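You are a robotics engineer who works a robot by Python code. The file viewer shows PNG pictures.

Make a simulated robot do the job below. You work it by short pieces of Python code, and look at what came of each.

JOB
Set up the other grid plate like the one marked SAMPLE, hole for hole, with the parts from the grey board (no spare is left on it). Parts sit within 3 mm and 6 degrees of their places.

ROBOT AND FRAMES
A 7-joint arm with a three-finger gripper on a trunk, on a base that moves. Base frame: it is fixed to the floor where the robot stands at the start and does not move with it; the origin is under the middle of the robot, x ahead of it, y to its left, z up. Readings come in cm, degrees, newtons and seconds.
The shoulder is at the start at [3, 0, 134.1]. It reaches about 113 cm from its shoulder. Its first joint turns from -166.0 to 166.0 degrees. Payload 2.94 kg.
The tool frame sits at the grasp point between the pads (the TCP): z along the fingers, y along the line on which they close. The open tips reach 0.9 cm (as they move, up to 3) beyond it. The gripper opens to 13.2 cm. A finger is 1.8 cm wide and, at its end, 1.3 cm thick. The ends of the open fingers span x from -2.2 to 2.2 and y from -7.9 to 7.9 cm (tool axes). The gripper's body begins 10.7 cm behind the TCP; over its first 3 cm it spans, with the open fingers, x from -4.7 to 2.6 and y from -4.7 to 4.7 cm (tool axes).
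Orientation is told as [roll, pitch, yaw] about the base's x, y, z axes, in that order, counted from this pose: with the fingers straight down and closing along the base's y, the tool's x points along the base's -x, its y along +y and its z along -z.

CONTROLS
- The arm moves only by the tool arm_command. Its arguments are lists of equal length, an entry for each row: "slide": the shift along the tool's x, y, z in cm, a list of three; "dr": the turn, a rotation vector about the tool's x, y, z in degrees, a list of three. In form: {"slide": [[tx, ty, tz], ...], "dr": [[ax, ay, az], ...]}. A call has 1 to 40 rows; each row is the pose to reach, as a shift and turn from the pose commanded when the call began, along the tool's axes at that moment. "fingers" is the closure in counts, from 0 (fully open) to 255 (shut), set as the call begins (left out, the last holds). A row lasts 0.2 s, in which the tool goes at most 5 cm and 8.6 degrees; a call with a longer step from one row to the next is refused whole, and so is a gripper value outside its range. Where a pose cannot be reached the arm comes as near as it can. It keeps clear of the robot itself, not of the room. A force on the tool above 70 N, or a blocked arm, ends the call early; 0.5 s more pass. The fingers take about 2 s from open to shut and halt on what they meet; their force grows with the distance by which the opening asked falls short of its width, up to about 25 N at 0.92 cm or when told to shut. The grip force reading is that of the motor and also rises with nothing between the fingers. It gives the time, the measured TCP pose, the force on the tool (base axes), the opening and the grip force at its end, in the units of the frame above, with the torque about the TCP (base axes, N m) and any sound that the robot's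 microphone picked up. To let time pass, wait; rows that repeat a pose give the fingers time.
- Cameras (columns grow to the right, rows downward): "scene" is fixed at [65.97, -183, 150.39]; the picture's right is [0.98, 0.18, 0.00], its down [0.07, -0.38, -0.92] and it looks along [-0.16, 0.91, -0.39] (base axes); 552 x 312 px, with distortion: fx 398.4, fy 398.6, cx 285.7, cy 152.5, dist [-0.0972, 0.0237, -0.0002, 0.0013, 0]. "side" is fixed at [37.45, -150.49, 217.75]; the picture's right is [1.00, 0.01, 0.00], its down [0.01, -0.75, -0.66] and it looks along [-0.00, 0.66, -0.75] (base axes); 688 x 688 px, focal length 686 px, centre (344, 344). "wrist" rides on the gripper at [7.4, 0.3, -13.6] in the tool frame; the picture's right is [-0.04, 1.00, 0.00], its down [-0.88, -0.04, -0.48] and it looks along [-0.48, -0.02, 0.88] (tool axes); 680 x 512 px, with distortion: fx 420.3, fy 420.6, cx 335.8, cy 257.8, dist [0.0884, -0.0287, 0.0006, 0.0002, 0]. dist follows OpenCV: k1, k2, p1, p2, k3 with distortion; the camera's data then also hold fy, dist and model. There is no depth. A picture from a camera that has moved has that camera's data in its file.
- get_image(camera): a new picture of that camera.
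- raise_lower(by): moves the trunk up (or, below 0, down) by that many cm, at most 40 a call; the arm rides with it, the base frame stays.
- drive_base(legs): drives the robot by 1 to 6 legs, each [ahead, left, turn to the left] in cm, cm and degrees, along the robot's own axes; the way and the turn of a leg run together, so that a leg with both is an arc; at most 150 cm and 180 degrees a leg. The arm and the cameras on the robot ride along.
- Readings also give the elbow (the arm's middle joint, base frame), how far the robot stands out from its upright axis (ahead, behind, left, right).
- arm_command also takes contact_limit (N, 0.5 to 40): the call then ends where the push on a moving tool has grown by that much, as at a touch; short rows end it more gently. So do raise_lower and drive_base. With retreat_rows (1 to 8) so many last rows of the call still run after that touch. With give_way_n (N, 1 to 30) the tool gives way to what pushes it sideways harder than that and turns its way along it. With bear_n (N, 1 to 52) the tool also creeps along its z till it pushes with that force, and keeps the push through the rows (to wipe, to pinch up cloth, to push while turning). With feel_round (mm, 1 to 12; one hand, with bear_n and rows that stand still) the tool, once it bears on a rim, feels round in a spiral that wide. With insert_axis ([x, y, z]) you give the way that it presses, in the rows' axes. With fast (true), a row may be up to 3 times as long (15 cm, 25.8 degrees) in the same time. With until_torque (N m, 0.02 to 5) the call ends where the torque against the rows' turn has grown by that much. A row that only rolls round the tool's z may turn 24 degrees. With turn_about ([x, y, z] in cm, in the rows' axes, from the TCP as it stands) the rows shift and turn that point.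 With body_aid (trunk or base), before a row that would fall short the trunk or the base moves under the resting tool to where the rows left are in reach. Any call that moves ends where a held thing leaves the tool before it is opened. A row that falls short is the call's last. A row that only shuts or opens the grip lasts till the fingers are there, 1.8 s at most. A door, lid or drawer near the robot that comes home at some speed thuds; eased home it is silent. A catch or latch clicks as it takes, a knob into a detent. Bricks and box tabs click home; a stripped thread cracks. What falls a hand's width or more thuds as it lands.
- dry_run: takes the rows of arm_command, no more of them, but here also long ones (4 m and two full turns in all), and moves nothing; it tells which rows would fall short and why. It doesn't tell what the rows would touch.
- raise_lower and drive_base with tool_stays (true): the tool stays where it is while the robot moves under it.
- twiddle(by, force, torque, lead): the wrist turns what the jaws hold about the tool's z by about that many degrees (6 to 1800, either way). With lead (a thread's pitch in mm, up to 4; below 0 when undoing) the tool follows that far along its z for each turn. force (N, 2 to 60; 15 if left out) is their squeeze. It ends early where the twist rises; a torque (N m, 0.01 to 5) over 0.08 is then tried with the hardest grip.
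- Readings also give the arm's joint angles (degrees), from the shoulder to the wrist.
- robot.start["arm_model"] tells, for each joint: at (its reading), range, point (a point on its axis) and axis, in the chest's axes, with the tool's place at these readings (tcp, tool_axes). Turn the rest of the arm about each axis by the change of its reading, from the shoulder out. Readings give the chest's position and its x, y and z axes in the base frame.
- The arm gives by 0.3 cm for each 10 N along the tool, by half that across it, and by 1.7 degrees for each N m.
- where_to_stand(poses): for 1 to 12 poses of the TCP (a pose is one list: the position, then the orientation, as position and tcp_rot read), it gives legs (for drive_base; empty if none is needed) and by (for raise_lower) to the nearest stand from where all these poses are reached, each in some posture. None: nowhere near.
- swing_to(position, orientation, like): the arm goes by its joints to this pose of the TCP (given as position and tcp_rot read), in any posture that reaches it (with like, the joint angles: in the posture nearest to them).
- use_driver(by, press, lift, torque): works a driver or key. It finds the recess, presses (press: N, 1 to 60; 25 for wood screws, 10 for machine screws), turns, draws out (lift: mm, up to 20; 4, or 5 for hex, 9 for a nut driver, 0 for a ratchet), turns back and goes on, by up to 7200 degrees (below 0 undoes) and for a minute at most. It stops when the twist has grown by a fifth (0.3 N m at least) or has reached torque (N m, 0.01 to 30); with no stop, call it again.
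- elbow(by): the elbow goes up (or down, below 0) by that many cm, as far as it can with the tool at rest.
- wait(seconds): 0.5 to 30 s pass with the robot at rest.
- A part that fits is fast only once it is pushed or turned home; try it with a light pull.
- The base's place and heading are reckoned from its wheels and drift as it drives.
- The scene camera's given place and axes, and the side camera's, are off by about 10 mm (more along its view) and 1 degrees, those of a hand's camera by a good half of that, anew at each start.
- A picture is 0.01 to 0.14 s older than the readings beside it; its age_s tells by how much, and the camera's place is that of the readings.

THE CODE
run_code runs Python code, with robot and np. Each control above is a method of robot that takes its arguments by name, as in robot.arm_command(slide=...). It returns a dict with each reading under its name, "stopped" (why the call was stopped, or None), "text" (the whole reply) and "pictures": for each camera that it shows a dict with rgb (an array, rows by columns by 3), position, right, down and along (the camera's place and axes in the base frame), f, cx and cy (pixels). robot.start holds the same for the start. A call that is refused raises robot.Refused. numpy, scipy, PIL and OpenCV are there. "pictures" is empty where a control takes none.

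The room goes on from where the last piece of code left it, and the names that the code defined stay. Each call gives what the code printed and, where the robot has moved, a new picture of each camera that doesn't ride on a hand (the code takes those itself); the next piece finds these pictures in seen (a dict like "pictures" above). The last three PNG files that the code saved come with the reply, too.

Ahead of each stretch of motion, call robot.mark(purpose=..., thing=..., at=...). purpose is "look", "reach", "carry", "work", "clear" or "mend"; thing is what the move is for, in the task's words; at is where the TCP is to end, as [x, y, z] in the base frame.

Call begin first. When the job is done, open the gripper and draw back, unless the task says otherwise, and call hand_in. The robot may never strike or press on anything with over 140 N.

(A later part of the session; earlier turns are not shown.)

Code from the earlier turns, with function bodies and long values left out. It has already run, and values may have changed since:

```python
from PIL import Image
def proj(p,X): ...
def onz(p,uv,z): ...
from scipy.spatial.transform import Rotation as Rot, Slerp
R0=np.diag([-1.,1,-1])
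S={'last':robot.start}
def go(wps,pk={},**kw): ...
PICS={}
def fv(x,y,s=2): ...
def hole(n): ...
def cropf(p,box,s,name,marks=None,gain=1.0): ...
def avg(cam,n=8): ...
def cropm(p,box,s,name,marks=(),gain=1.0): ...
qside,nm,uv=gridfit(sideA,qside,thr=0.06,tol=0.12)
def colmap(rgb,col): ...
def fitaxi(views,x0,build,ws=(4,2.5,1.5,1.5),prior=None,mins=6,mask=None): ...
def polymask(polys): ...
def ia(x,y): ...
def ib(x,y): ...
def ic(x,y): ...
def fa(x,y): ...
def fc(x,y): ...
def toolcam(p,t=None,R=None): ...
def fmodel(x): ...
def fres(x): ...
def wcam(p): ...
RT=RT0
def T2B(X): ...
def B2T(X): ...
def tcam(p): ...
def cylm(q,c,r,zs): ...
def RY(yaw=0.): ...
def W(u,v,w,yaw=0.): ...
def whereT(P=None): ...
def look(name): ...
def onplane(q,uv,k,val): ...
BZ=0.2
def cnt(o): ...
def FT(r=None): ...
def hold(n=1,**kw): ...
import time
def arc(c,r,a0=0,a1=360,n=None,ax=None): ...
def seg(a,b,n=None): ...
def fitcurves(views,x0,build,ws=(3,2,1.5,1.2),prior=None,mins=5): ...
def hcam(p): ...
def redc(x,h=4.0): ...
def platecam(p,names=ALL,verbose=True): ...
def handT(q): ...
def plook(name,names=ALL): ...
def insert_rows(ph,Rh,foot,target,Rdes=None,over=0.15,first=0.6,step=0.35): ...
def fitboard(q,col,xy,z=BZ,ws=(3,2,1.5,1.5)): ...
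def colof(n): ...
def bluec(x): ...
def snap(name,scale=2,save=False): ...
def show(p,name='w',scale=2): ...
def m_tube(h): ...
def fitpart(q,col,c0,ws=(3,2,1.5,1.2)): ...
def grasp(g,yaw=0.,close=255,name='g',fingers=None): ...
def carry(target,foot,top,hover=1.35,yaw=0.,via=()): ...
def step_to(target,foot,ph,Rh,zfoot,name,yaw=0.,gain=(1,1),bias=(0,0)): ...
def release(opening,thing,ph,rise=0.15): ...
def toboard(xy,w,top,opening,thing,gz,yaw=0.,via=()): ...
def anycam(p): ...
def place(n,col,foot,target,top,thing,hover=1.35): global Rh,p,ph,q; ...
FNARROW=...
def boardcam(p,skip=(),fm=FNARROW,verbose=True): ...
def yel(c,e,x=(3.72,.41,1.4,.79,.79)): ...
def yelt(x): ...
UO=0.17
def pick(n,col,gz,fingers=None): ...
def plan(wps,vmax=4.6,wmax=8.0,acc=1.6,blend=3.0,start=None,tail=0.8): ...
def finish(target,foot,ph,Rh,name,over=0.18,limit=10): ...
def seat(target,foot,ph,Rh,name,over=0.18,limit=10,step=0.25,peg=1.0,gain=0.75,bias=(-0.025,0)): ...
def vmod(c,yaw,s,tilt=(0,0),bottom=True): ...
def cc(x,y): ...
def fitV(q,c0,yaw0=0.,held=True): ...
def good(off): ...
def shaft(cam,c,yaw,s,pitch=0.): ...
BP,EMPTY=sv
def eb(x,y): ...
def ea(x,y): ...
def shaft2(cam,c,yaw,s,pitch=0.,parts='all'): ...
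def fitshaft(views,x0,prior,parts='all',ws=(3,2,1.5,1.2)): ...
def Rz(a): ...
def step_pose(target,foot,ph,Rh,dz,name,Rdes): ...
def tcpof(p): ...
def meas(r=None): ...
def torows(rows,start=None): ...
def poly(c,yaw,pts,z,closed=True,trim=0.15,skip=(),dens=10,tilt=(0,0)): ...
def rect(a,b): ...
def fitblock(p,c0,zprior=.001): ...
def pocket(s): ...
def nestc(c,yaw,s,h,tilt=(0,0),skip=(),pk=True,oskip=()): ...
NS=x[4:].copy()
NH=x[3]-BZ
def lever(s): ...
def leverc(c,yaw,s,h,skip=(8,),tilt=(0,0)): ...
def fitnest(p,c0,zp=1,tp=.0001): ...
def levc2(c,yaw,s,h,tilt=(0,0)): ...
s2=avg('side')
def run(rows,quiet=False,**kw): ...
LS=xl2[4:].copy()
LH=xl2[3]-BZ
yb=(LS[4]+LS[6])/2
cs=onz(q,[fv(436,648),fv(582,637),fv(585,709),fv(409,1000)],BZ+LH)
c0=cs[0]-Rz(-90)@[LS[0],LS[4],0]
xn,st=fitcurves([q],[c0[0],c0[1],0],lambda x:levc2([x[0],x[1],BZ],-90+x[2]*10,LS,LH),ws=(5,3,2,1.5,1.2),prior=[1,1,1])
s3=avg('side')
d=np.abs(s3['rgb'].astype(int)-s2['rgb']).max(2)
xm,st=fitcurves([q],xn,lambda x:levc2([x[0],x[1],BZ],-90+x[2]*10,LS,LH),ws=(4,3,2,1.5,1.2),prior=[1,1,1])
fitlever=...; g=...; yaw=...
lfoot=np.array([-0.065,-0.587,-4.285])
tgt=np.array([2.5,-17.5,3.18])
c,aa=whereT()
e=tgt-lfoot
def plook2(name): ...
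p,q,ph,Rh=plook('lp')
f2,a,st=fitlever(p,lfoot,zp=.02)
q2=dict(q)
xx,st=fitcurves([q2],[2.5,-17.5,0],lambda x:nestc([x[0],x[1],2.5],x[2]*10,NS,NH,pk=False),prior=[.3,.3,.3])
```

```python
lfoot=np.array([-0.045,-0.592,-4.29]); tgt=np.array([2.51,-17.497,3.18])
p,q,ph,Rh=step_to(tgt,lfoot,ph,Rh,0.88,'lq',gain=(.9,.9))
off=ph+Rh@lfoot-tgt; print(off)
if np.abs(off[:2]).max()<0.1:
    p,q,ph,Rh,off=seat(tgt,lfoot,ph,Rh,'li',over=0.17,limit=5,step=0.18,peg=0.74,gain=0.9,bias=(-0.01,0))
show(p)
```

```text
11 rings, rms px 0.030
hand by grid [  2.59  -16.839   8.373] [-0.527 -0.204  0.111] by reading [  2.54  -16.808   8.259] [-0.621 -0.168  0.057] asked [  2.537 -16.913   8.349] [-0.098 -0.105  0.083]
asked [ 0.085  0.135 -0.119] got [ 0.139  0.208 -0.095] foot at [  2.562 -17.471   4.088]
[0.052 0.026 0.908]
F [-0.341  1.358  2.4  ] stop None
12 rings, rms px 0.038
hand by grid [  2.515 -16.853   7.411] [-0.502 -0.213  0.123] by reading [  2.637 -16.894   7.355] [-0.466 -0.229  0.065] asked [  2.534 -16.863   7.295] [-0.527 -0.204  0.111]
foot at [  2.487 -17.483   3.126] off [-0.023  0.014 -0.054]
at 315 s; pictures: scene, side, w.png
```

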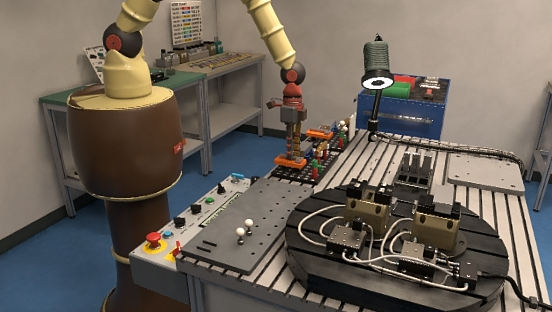

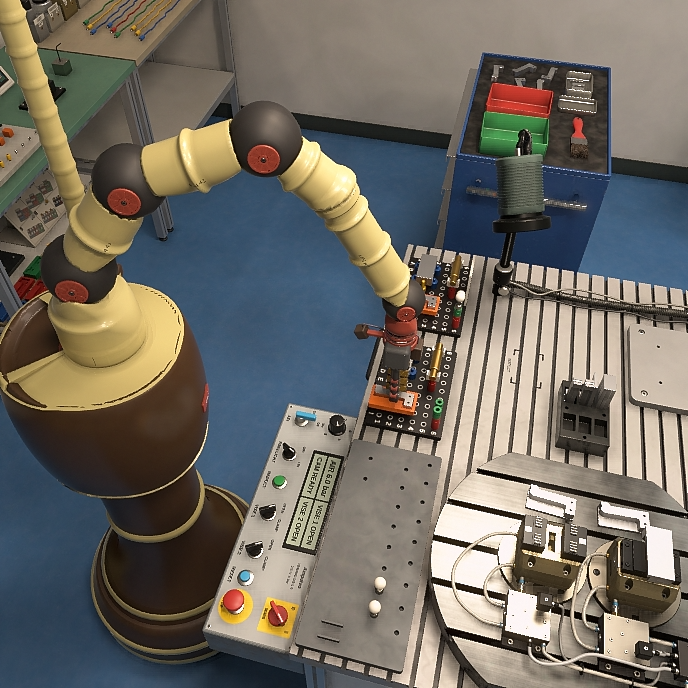

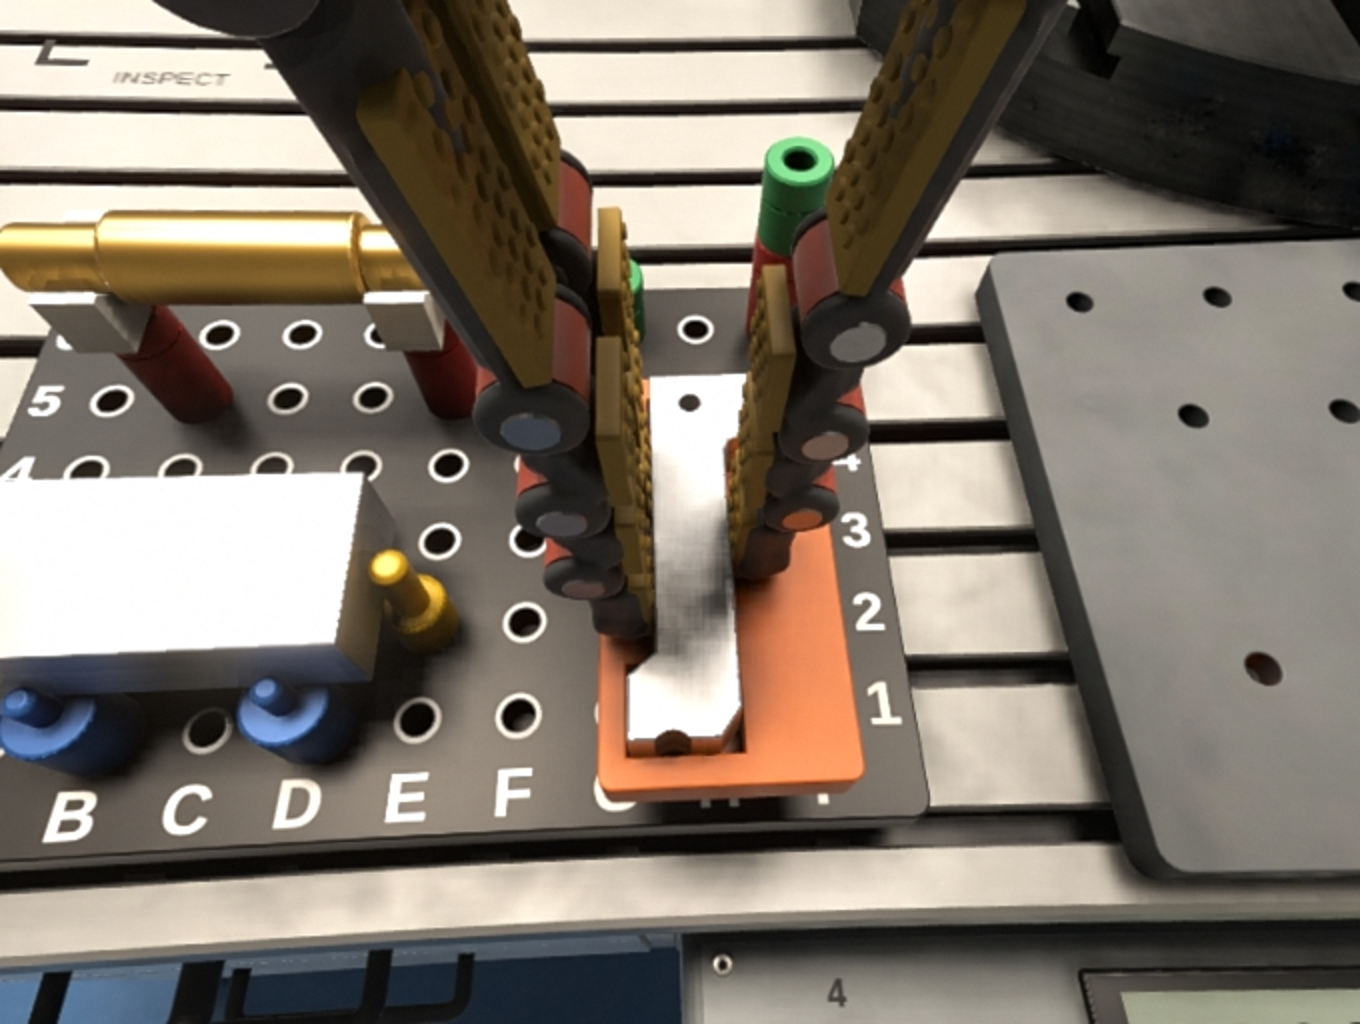

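```python
release(3.0,'L-shaped lever in the orange nest',ph)
toboard((BP['ball1'][0]-UO,BP['ball1'][1]),9.0,10.0,3.0,'ball for G6',5.95)
p=snap('ball1h',save=True); q=boardcam(p); ph,Rh=handT(q); print(ph); qh=dict(q); del qh['fmask']
def sph(cam,C,r,a0=0,a1=360,n=70):
    d=C-cam; L=np.linalg.norm(d); d=d/L; e2=np.array([0,1.,0]); e2=e2-d*(e2@d); e2/=np.linalg.norm(e2); e1=np.cross(d,e2)
    th=np.radians(np.linspace(a0,a1,n))
    return C-d*r*r/L+r*np.sqrt(1-r*r/L/L)*(np.cos(th)[:,None]*e1+np.sin(th)[:,None]*e2)
def ballc(cam,c,top,s=(3.55,1.03,.79,1.1)):
    ax=np.r_[top[:2]-c[:2],s[0]]; ax=ax/np.linalg.norm(ax); R=Rot.from_rotvec(np.cross([0,0,1],ax)).as_matrix(); C=c+ax*s[0]
    return [sph(cam,C,s[1],-65,65,40),sph(cam,C,s[1],115,245,40),arc(c,s[2],110,250,n=40,ax=R)]
x,st=fitcurves([qh],[*BP['ball1'],3.55,1.03,.79],lambda x:ballc(qh['position'],np.r_[x[:2],BZ],x[:2],(x[2],x[3],x[4],1.1)),prior=[.02,.3,.3,.1,.1]); print(x,st)
cropf(p,(580,470,820,730),8,'a.png',[proj(q,c) for c in ballc(qh['position'],np.r_[x[:2],BZ],x[:2],(x[2],x[3],x[4],1.1))],gain=1.3);
```

```text
board fit 5 features [0.035 0.023 0.137] [ 0.    -0.     0.169] (135, 135, 0.07)
[  8.239 -58.707   8.722]
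[  8.452 -58.703   3.489   1.082   0.78 ] (99, 117, 0.16)
at 321 s; pictures: scene, side, ball1h.png, a.png
```

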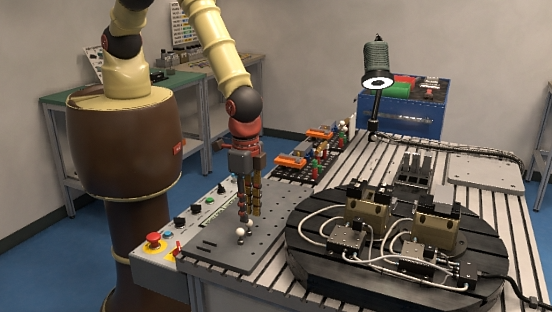

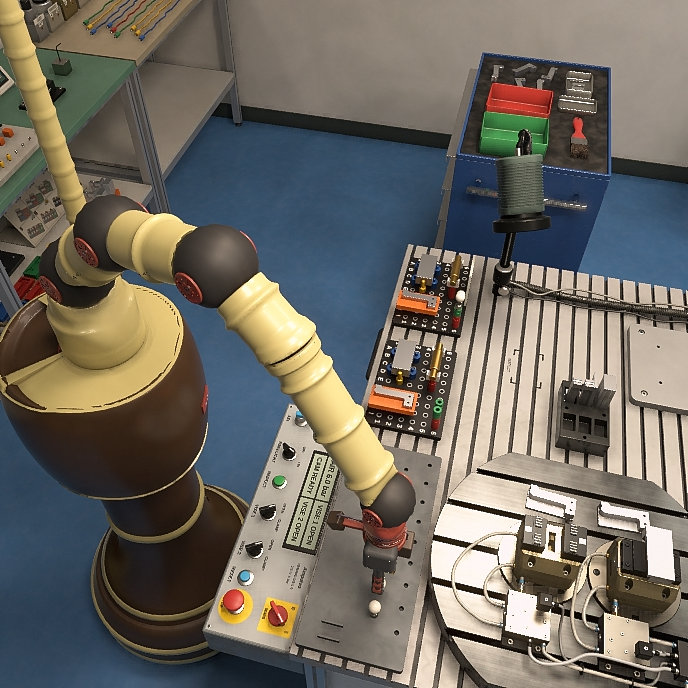

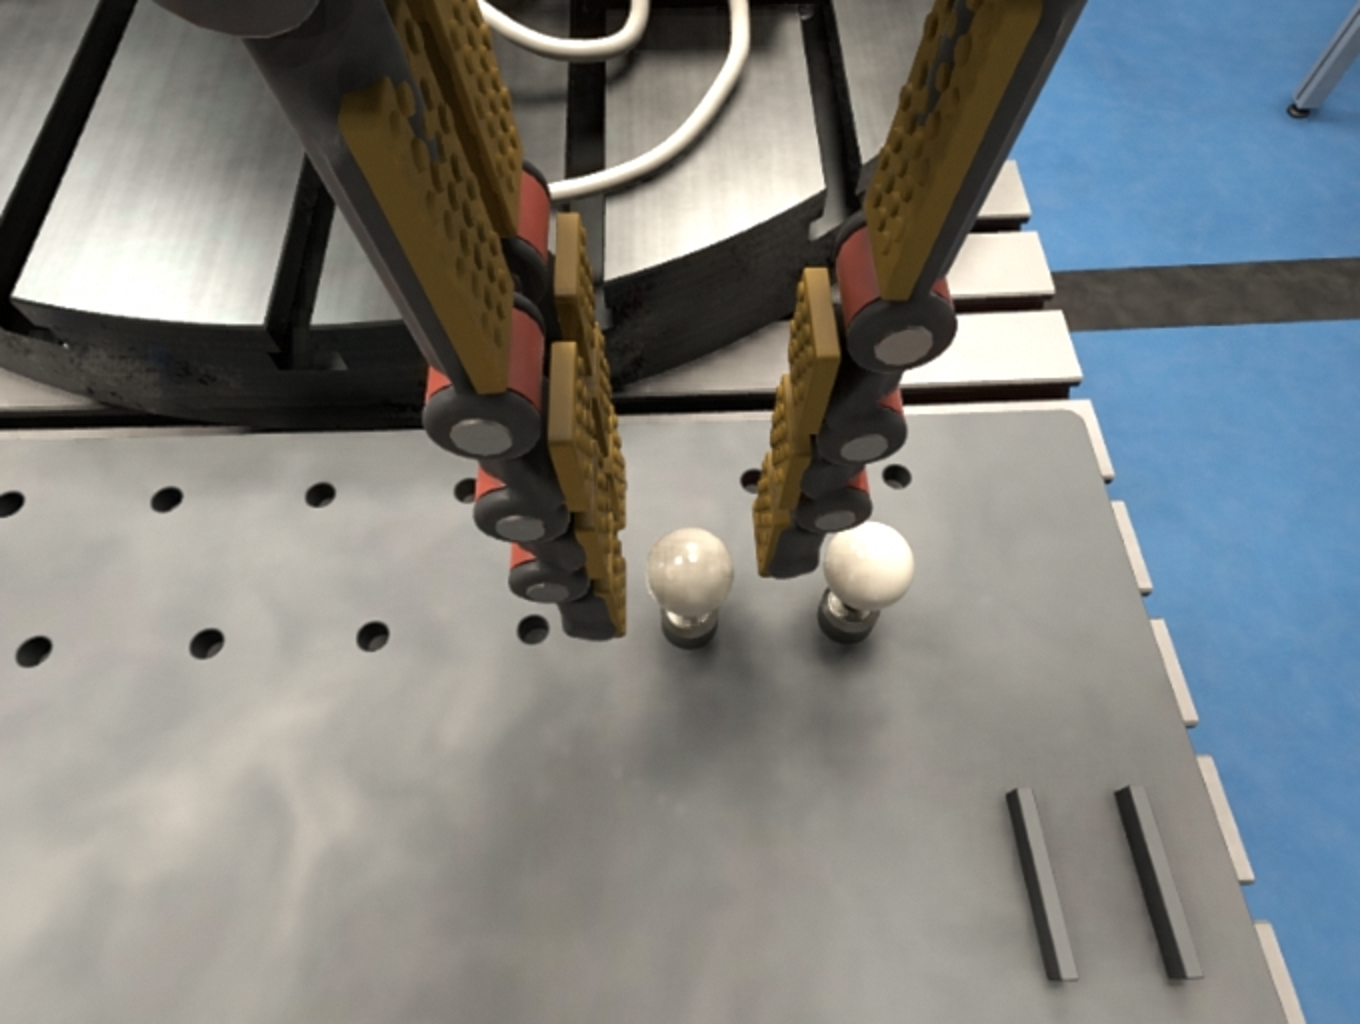

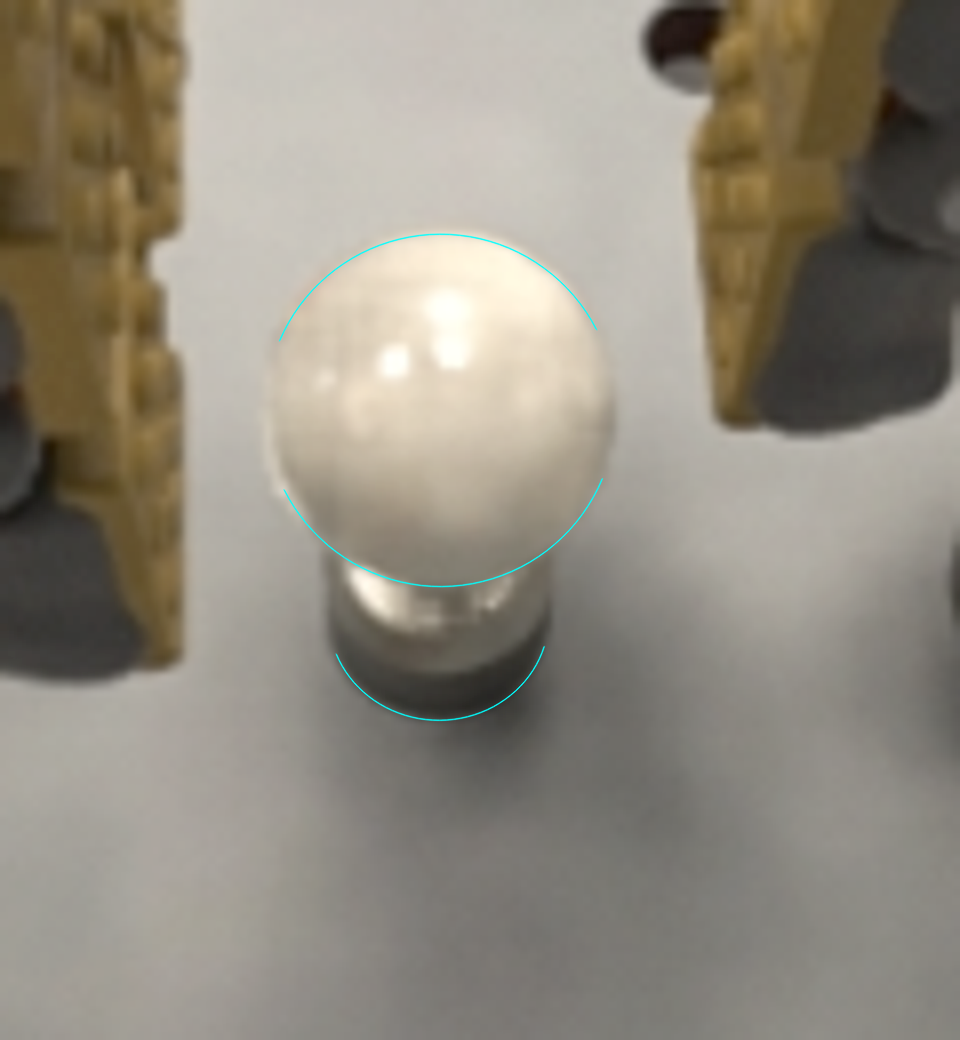

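```python
BS=(3.5,1.085,.785,1.1)
def fitball(p,foot):
    hq=hcam(p)
    x,st=fitcurves([hq],[foot[0],foot[1],foot[0],foot[1]],lambda x:ballc(hq['position'],np.r_[x[:2],foot[2]],x[2:4],BS),ws=(4,3,2,1.5,1.2),prior=[.5]*4); return x,st
def ballpic(ks,foot):
    ims=[]
    for k in ks:
        x,st=fitball(PICS[k],foot); print(k,'foot, ball centre',x,st); hq=hcam(PICS[k])
        ims.append(cropf(PICS[k],(600,470,780,690),8,'a.png',[proj(hq,c) for c in ballc(hq['position'],np.r_[x[:2],foot[2]],x[2:4],BS)],gain=1.5))
    Image.fromarray(np.hstack(ims)).save('a.png'); return x
foot=pick('ball1','ballx',5.9); print(foot)
tgt=hole('G6')+[0,0,2.5]
robot.mark(purpose='carry',thing='ball onto the green standoff at G6',at=list(map(float,T2B(tgt-foot))))
assert 2.0<S['last']['opening']<2.3
carry(tgt,foot,14.3,1.6)
p,q,ph,Rh=plook('ball1p'); show(p)
x=ballpic(['ball1g','ball1p'],foot); print('off',ph+Rh@np.r_[x[:2],foot[2]]-tgt)
```

```text
board fit 5 features [0.035 0.022 0.137] [ 0.   -0.    0.17] (135, 135, 0.06)
grip: open 2.15 force 24.7 F [-0.31 -0.16  0.37] z readings [5.763 5.754 5.91 ] asked 5.9
board fit 4 features [0.002 0.013 0.   ] [-0.     0.     0.044] (120, 120, 0.06)
hand at grip [  8.364 -58.733   5.91 ] z by readings 5.8317230192330545
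[ 0.095  0.001 -5.651]
13 rings, rms px 0.022
hand by grid [ 12.301 -14.785   9.636] [-0.222  0.119  0.072] by reading [ 12.374 -14.802   9.695] [-0.255  0.154 -0.003] asked [ 12.405 -15.001   9.751] [0. 0. 0.]
ball1g foot, ball centre [ 0.066 -0.002  0.051 -0.002] (96, 116, 0.18)
ball1p foot, ball centre [ 0.08  -0.001  0.048  0.016] (102, 119, 0.13)
off [-0.13   0.192  1.485]
at 328 s; pictures: scene, side, w.png, a.png
```

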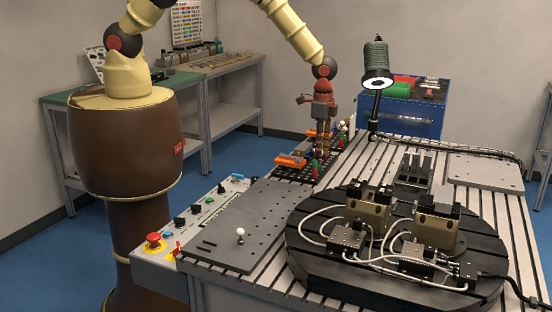

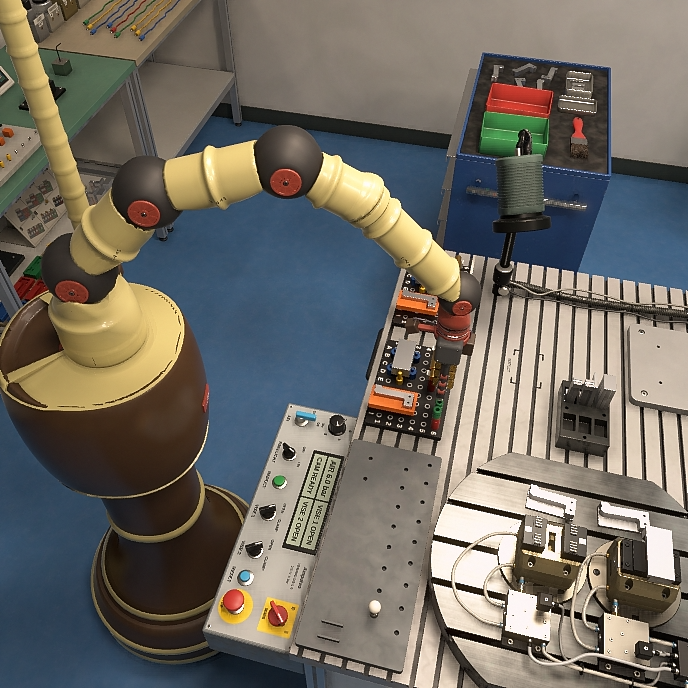

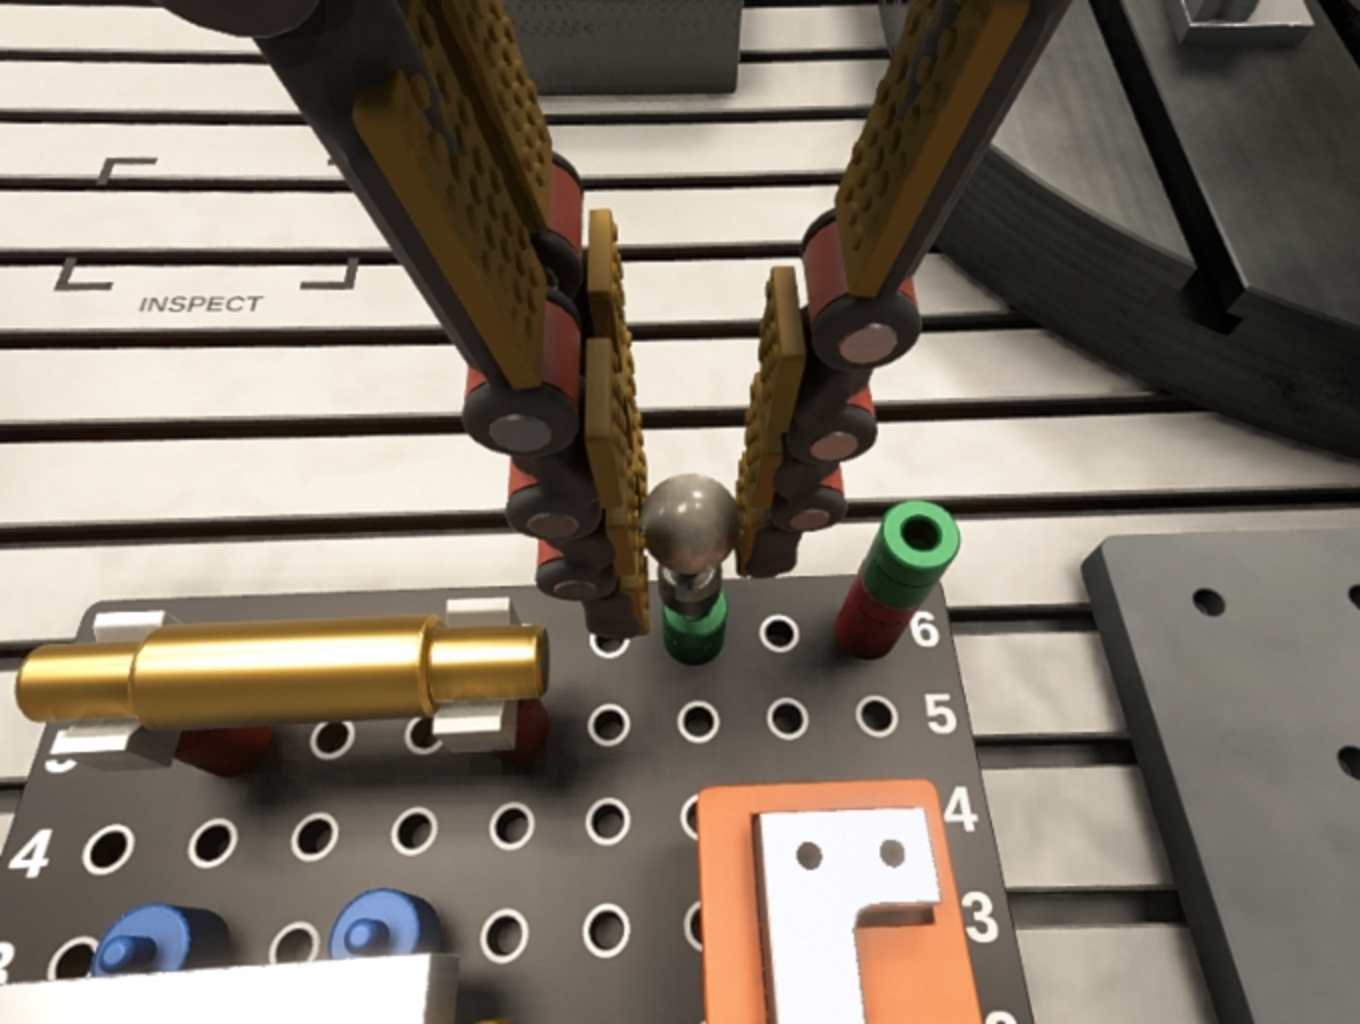

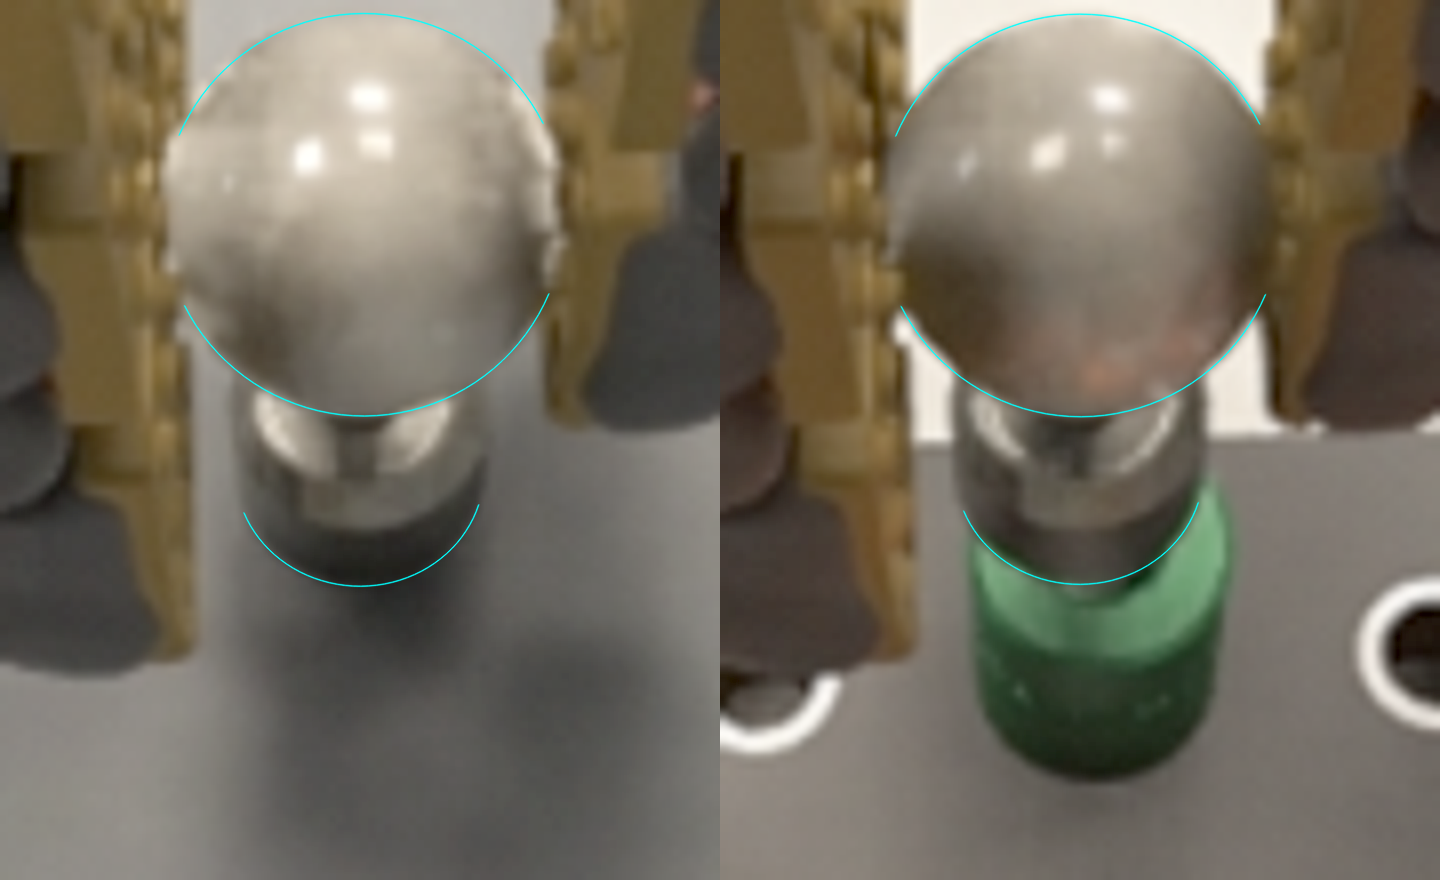

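```python
f2=np.array([0.085,0.0,-5.67])
p,q,ph,Rh,off=seat(tgt+[-0.01,0,0],f2,ph,Rh,'ball1i',over=0.17,limit=7,gain=0.8,bias=(-0.01,0))
ok=good(off); x=ballpic(['ball1i'],f2); show(p)
if ok and np.abs(x[:2]-x[2:]).max()<0.2:
    release(3.0,'ball on G6',ph)
    toboard((BP['ball2'][0]-UO,BP['ball2'][1]),9.0,12.4,3.1,'ball for I6',5.9)
    foot=pick('ball2','ballx',5.9); print(foot)
    assert 2.0<S['last']['opening']<2.3
    tgt=hole('I6')+[0,0,6.5]
    robot.mark(purpose='carry',thing='ball onto the green standoff at I6',at=list(map(float,T2B(tgt-foot))))
    carry(tgt,foot,15.0,1.65)
    p,q,ph,Rh=plook('ball2p'); show(p)
    x=ballpic(['ball2g','ball2p'],foot); print('off',ph+Rh@np.r_[x[:2],foot[2]]-tgt)
```

```text
F [-0.703 -0.073  2.4  ] stop None
14 rings, rms px 0.042
hand by grid [ 12.409 -14.973   8.165] [-0.219  0.149  0.057] by reading [ 12.392 -15.004   8.148] [-0.139  0.205  0.086] asked [ 12.384 -14.939   8.   ] [-0.222  0.119  0.072]
foot at [ 12.479 -14.994   2.495] off [-0.011  0.006 -0.005]
ball1i foot, ball centre [ 0.018 -0.114  0.063  0.014] (87, 110, 0.22)
board fit 5 features [ 0.098 -0.048  0.19 ] [ 0.    -0.001 -0.041] (145, 145, 0.08)
grip: open 2.09 force 25.0 F [-0.112 -0.007 -0.25 ] z readings [5.833 5.823 5.827] asked 5.9
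board fit 4 features [-0.064  0.059  0.035] [ 0.001  0.    -0.022] (120, 120, 0.08)
hand at grip [  8.184 -62.931   5.862] z by readings 5.845830695786988
[ 0.263 -0.166 -5.634]
13 rings, rms px 0.025
hand by grid [ 12.336 -19.788  13.668] [-0.052 -0.015  0.056] by reading [ 12.22  -19.819  13.58 ] [-0.039  0.026 -0.006] asked [ 12.237 -19.834  13.784] [0. 0. 0.]
ball2g foot, ball centre [ 0.278 -0.131  0.278 -0.005] (100, 118, 0.23)
ball2p foot, ball centre [ 0.225 -0.127  0.284  0.011] (107, 120, 0.21)
off [0.062 0.08  1.534]
at 344 s; pictures: scene, side, w.png, a.png
```

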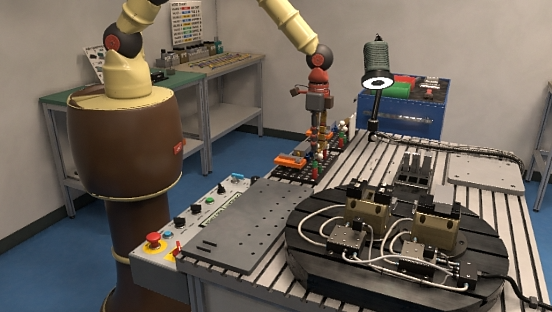

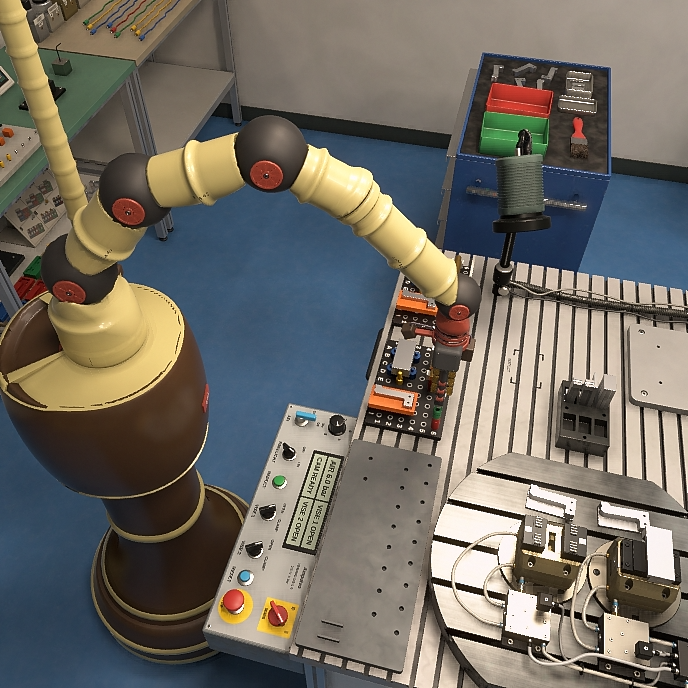

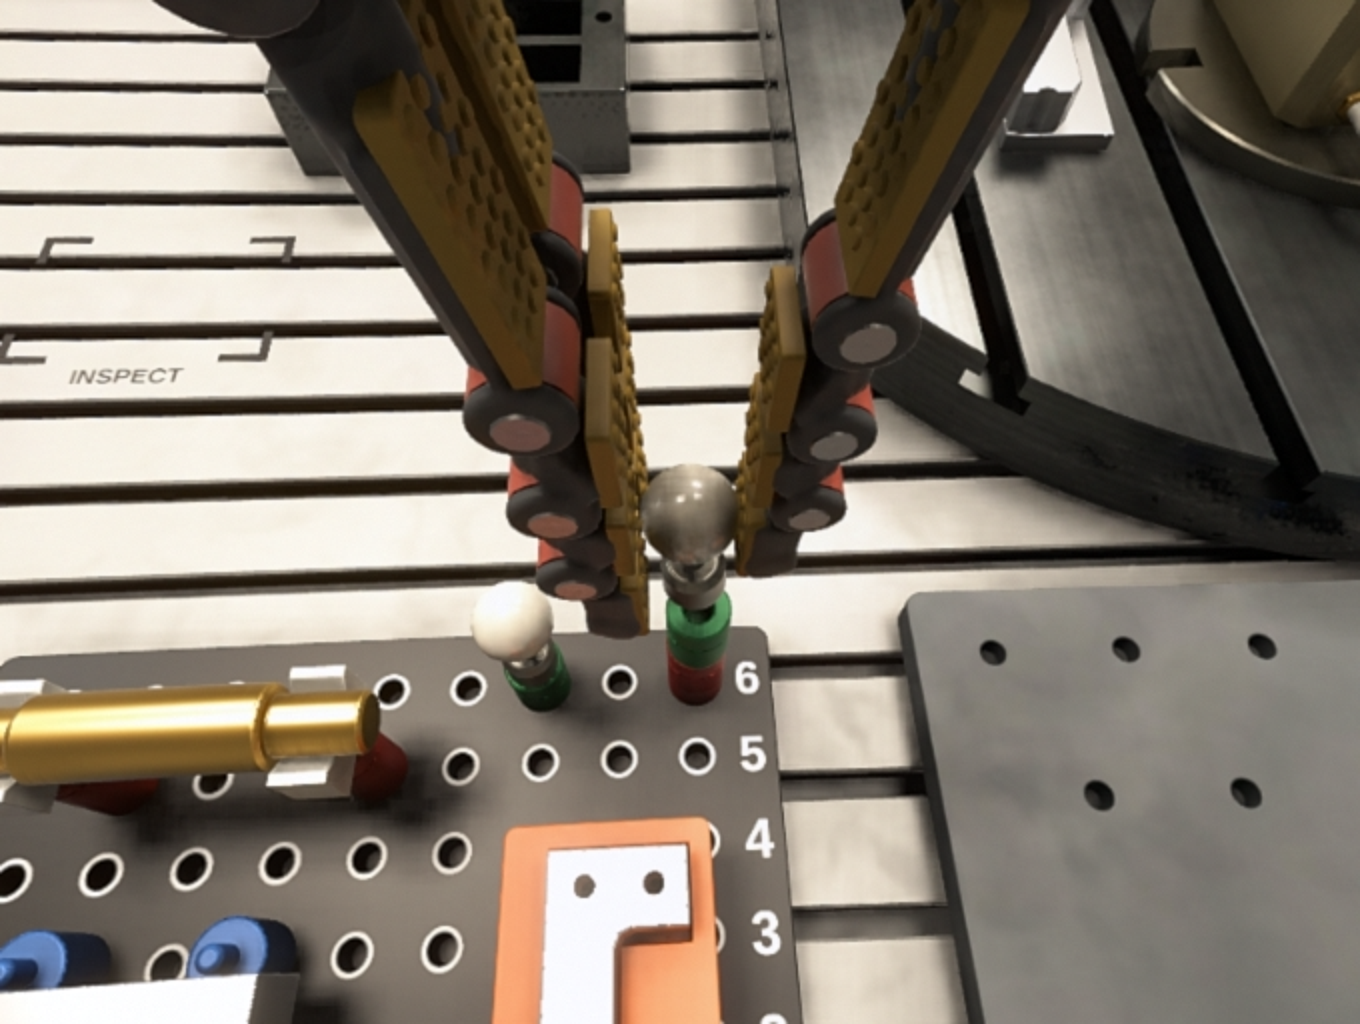

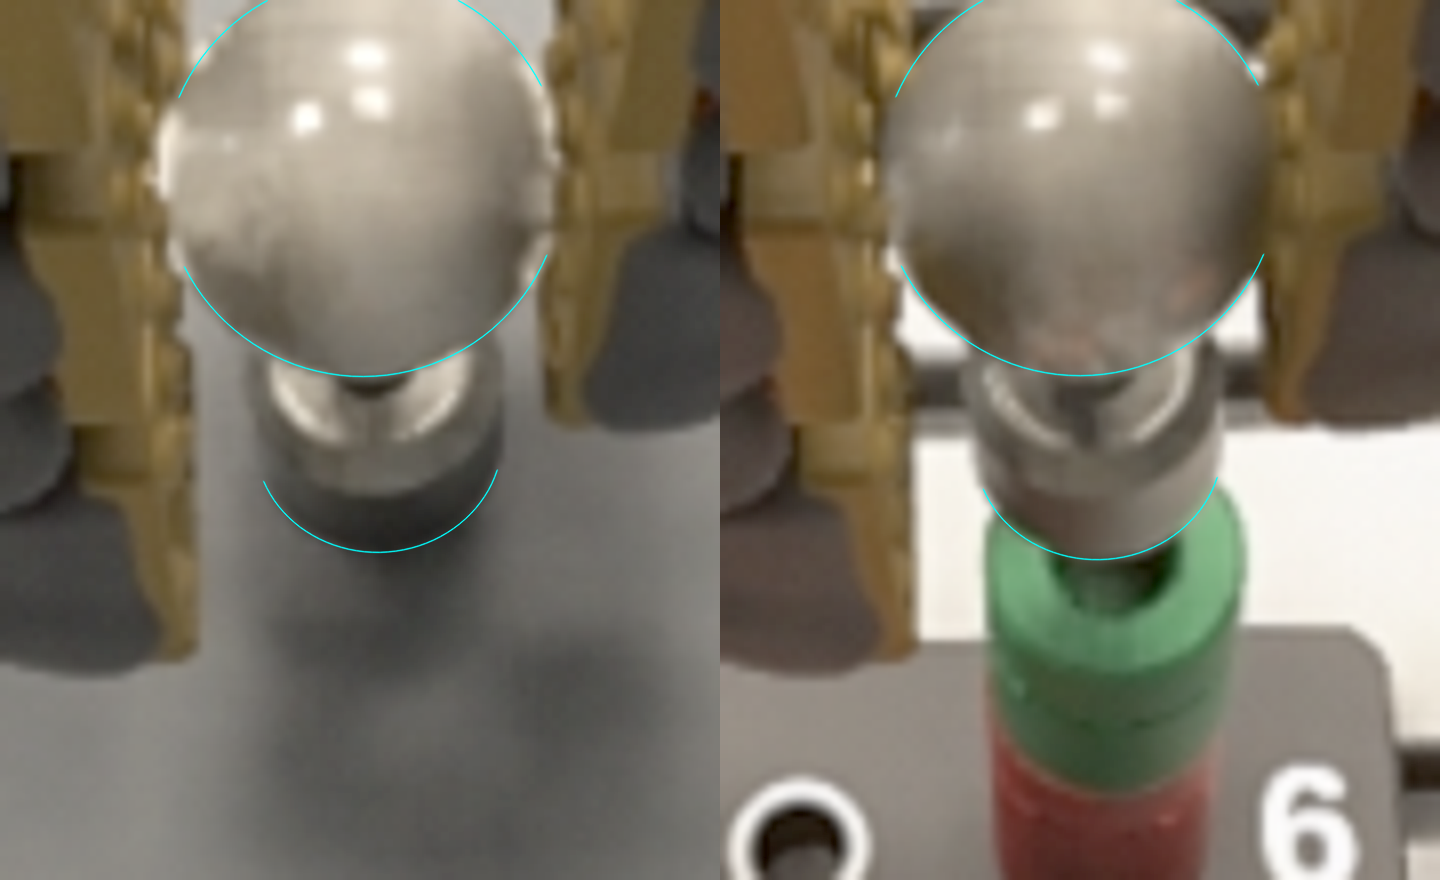

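```python
xt,st=fitcurves([q],[12.48,-20.04],lambda x:[arc(np.r_[x,6.5],.46,120,240,n=24),arc(np.r_[x,6.5],.84,100,260,n=40)],prior=[.2,.2]); print('tower top',xt,st)
assert np.abs(xt-[12.5,-20]).max()<0.15
tgt=np.r_[xt,6.5]; f2=np.array([0.24,-0.128,-5.635])
ax=np.array([0.282,0.008,0])-[f2[0],f2[1],-3.5]; ax/=np.linalg.norm(ax)
Rdes=Rot.from_rotvec(np.cross(ax,[0,0,1])).as_matrix(); print(np.degrees(Rot.from_matrix(Rdes).as_rotvec()))
p,q,ph,Rh=step_pose(tgt,f2,ph,Rh,1.25,'ball2q',Rdes)
off=ph+Rh@f2-tgt
if np.abs(off[:2]).max()<0.2 and off[2]>1.0:
    p,q,ph,Rh,off=seat(tgt,f2,ph,Rh,'ball2i',over=0.17,limit=6,gain=0.85,bias=(-0.01,0))
show(p); x=ballpic(['ball2i'],f2)
```

```text
tower top [ 12.447 -20.032] (55, 64, 0.15)
[ 2.225 -0.687  0.   ]
15 rings, rms px 0.033
hand by grid [ 12.167 -20.139  13.494] [ 2.159 -0.678 -0.217] by reading [ 12.161 -20.14   13.474] [ 2.203 -0.722 -0.416] asked [ 12.139 -20.123  13.382] [ 2.225 -0.687 -0.013]
off [ 0.027 -0.024  1.362]
F [0.242 0.679 1.   ] stop None
14 rings, rms px 0.034
hand by grid [ 12.026 -20.111  12.072] [ 2.297 -0.965 -0.396] by reading [ 12.15  -20.046  11.951] [ 2.302 -0.853 -0.499] asked [ 12.134 -20.119  11.963] [ 2.159 -0.678 -0.217]
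foot at [ 12.361 -20.015   6.441] off [-0.085  0.017 -0.059]
ball2i foot, ball centre [ 0.249 -0.158  0.291  0.01 ] (92, 120, 0.3)
at 347 s; pictures: scene, side, w.png, a.png
```

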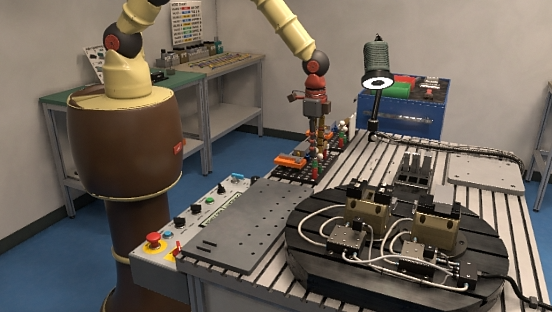

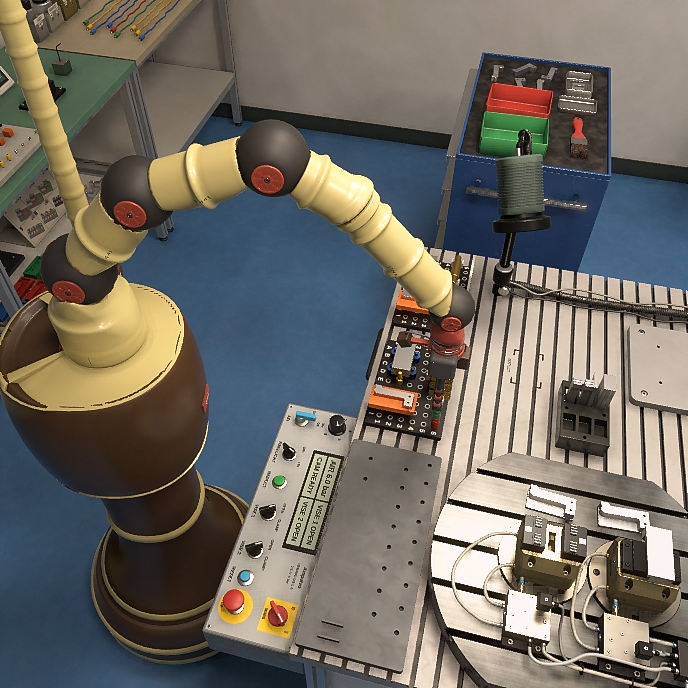

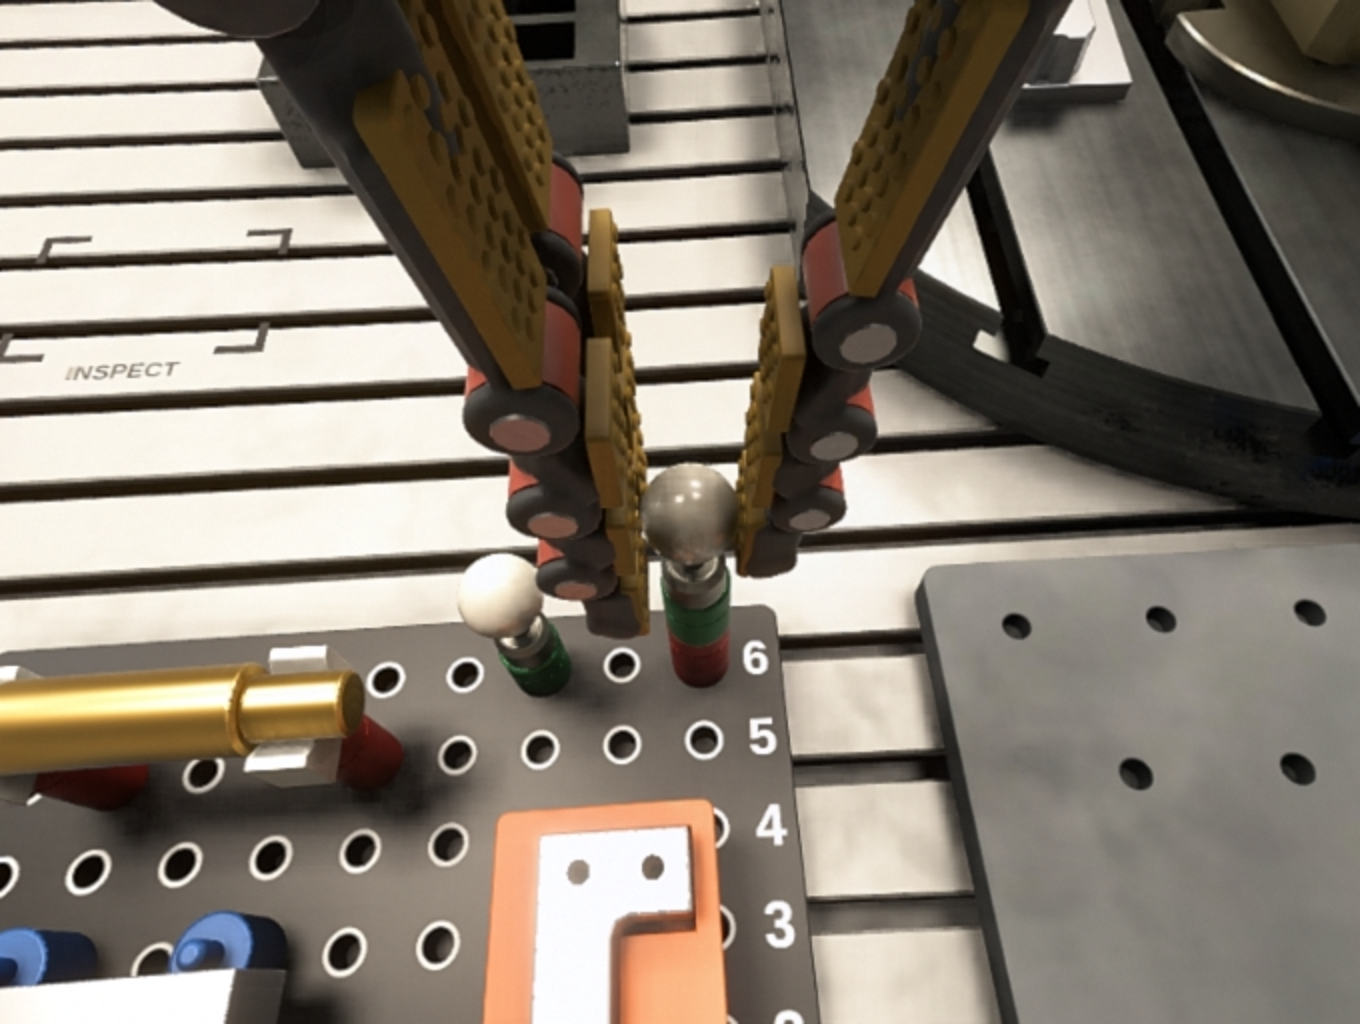

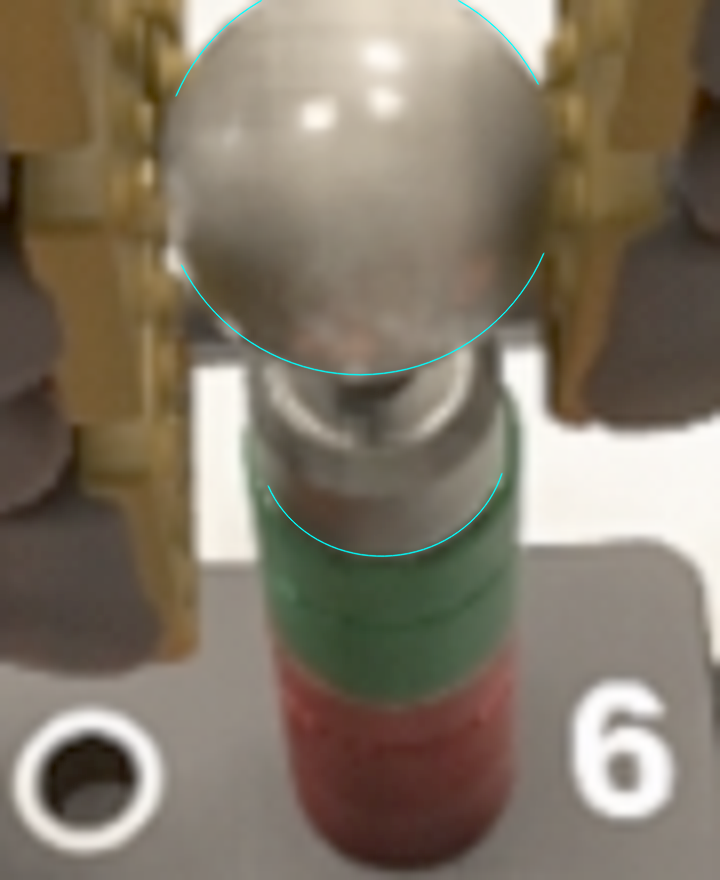

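```python
release(3.3,'ball on I6',ph)
c,aa=whereT()
robot.mark(purpose='clear',thing='hand away from the finished grid plate',at=list(map(float,T2B([-0.5,-11.0,18.0]))))
r=go([W(c[0],c[1],17.5),W(-0.5,-11.0,18.0)],pk=dict(blend=2.0,acc=1.2),fingers=0)
time.sleep(.6)
p,q,ph,Rh=plook('final'); show(p,'a'); qf=dict(q)
s4=avg('side'); c4=avg('scene')
cropm(s4,(355,235,495,445),6,'b.png'); cropm(c4,(262,110,362,190),12,'c.png',gain=1.3)
```

```text
t 350.3 pos [46.77, -53.09, 108.98] rot [-0.3, 0.3, -14.1] F [-0.6, -0.8, 0.0] T [-0.02, 0.0, -0.02] open 13.17 grip 0.1 stop None
19 rings, rms px 0.027
hand by grid [ -0.49  -10.998  17.953] [-0.248  0.363  0.012] by reading [ -0.456 -10.921  17.924] [-0.308  0.33   0.058] asked [ -0.5 -11.   18. ] [0. 0. 0.]
at 350 s; pictures: scene, side, a.png, b.png, c.png
```

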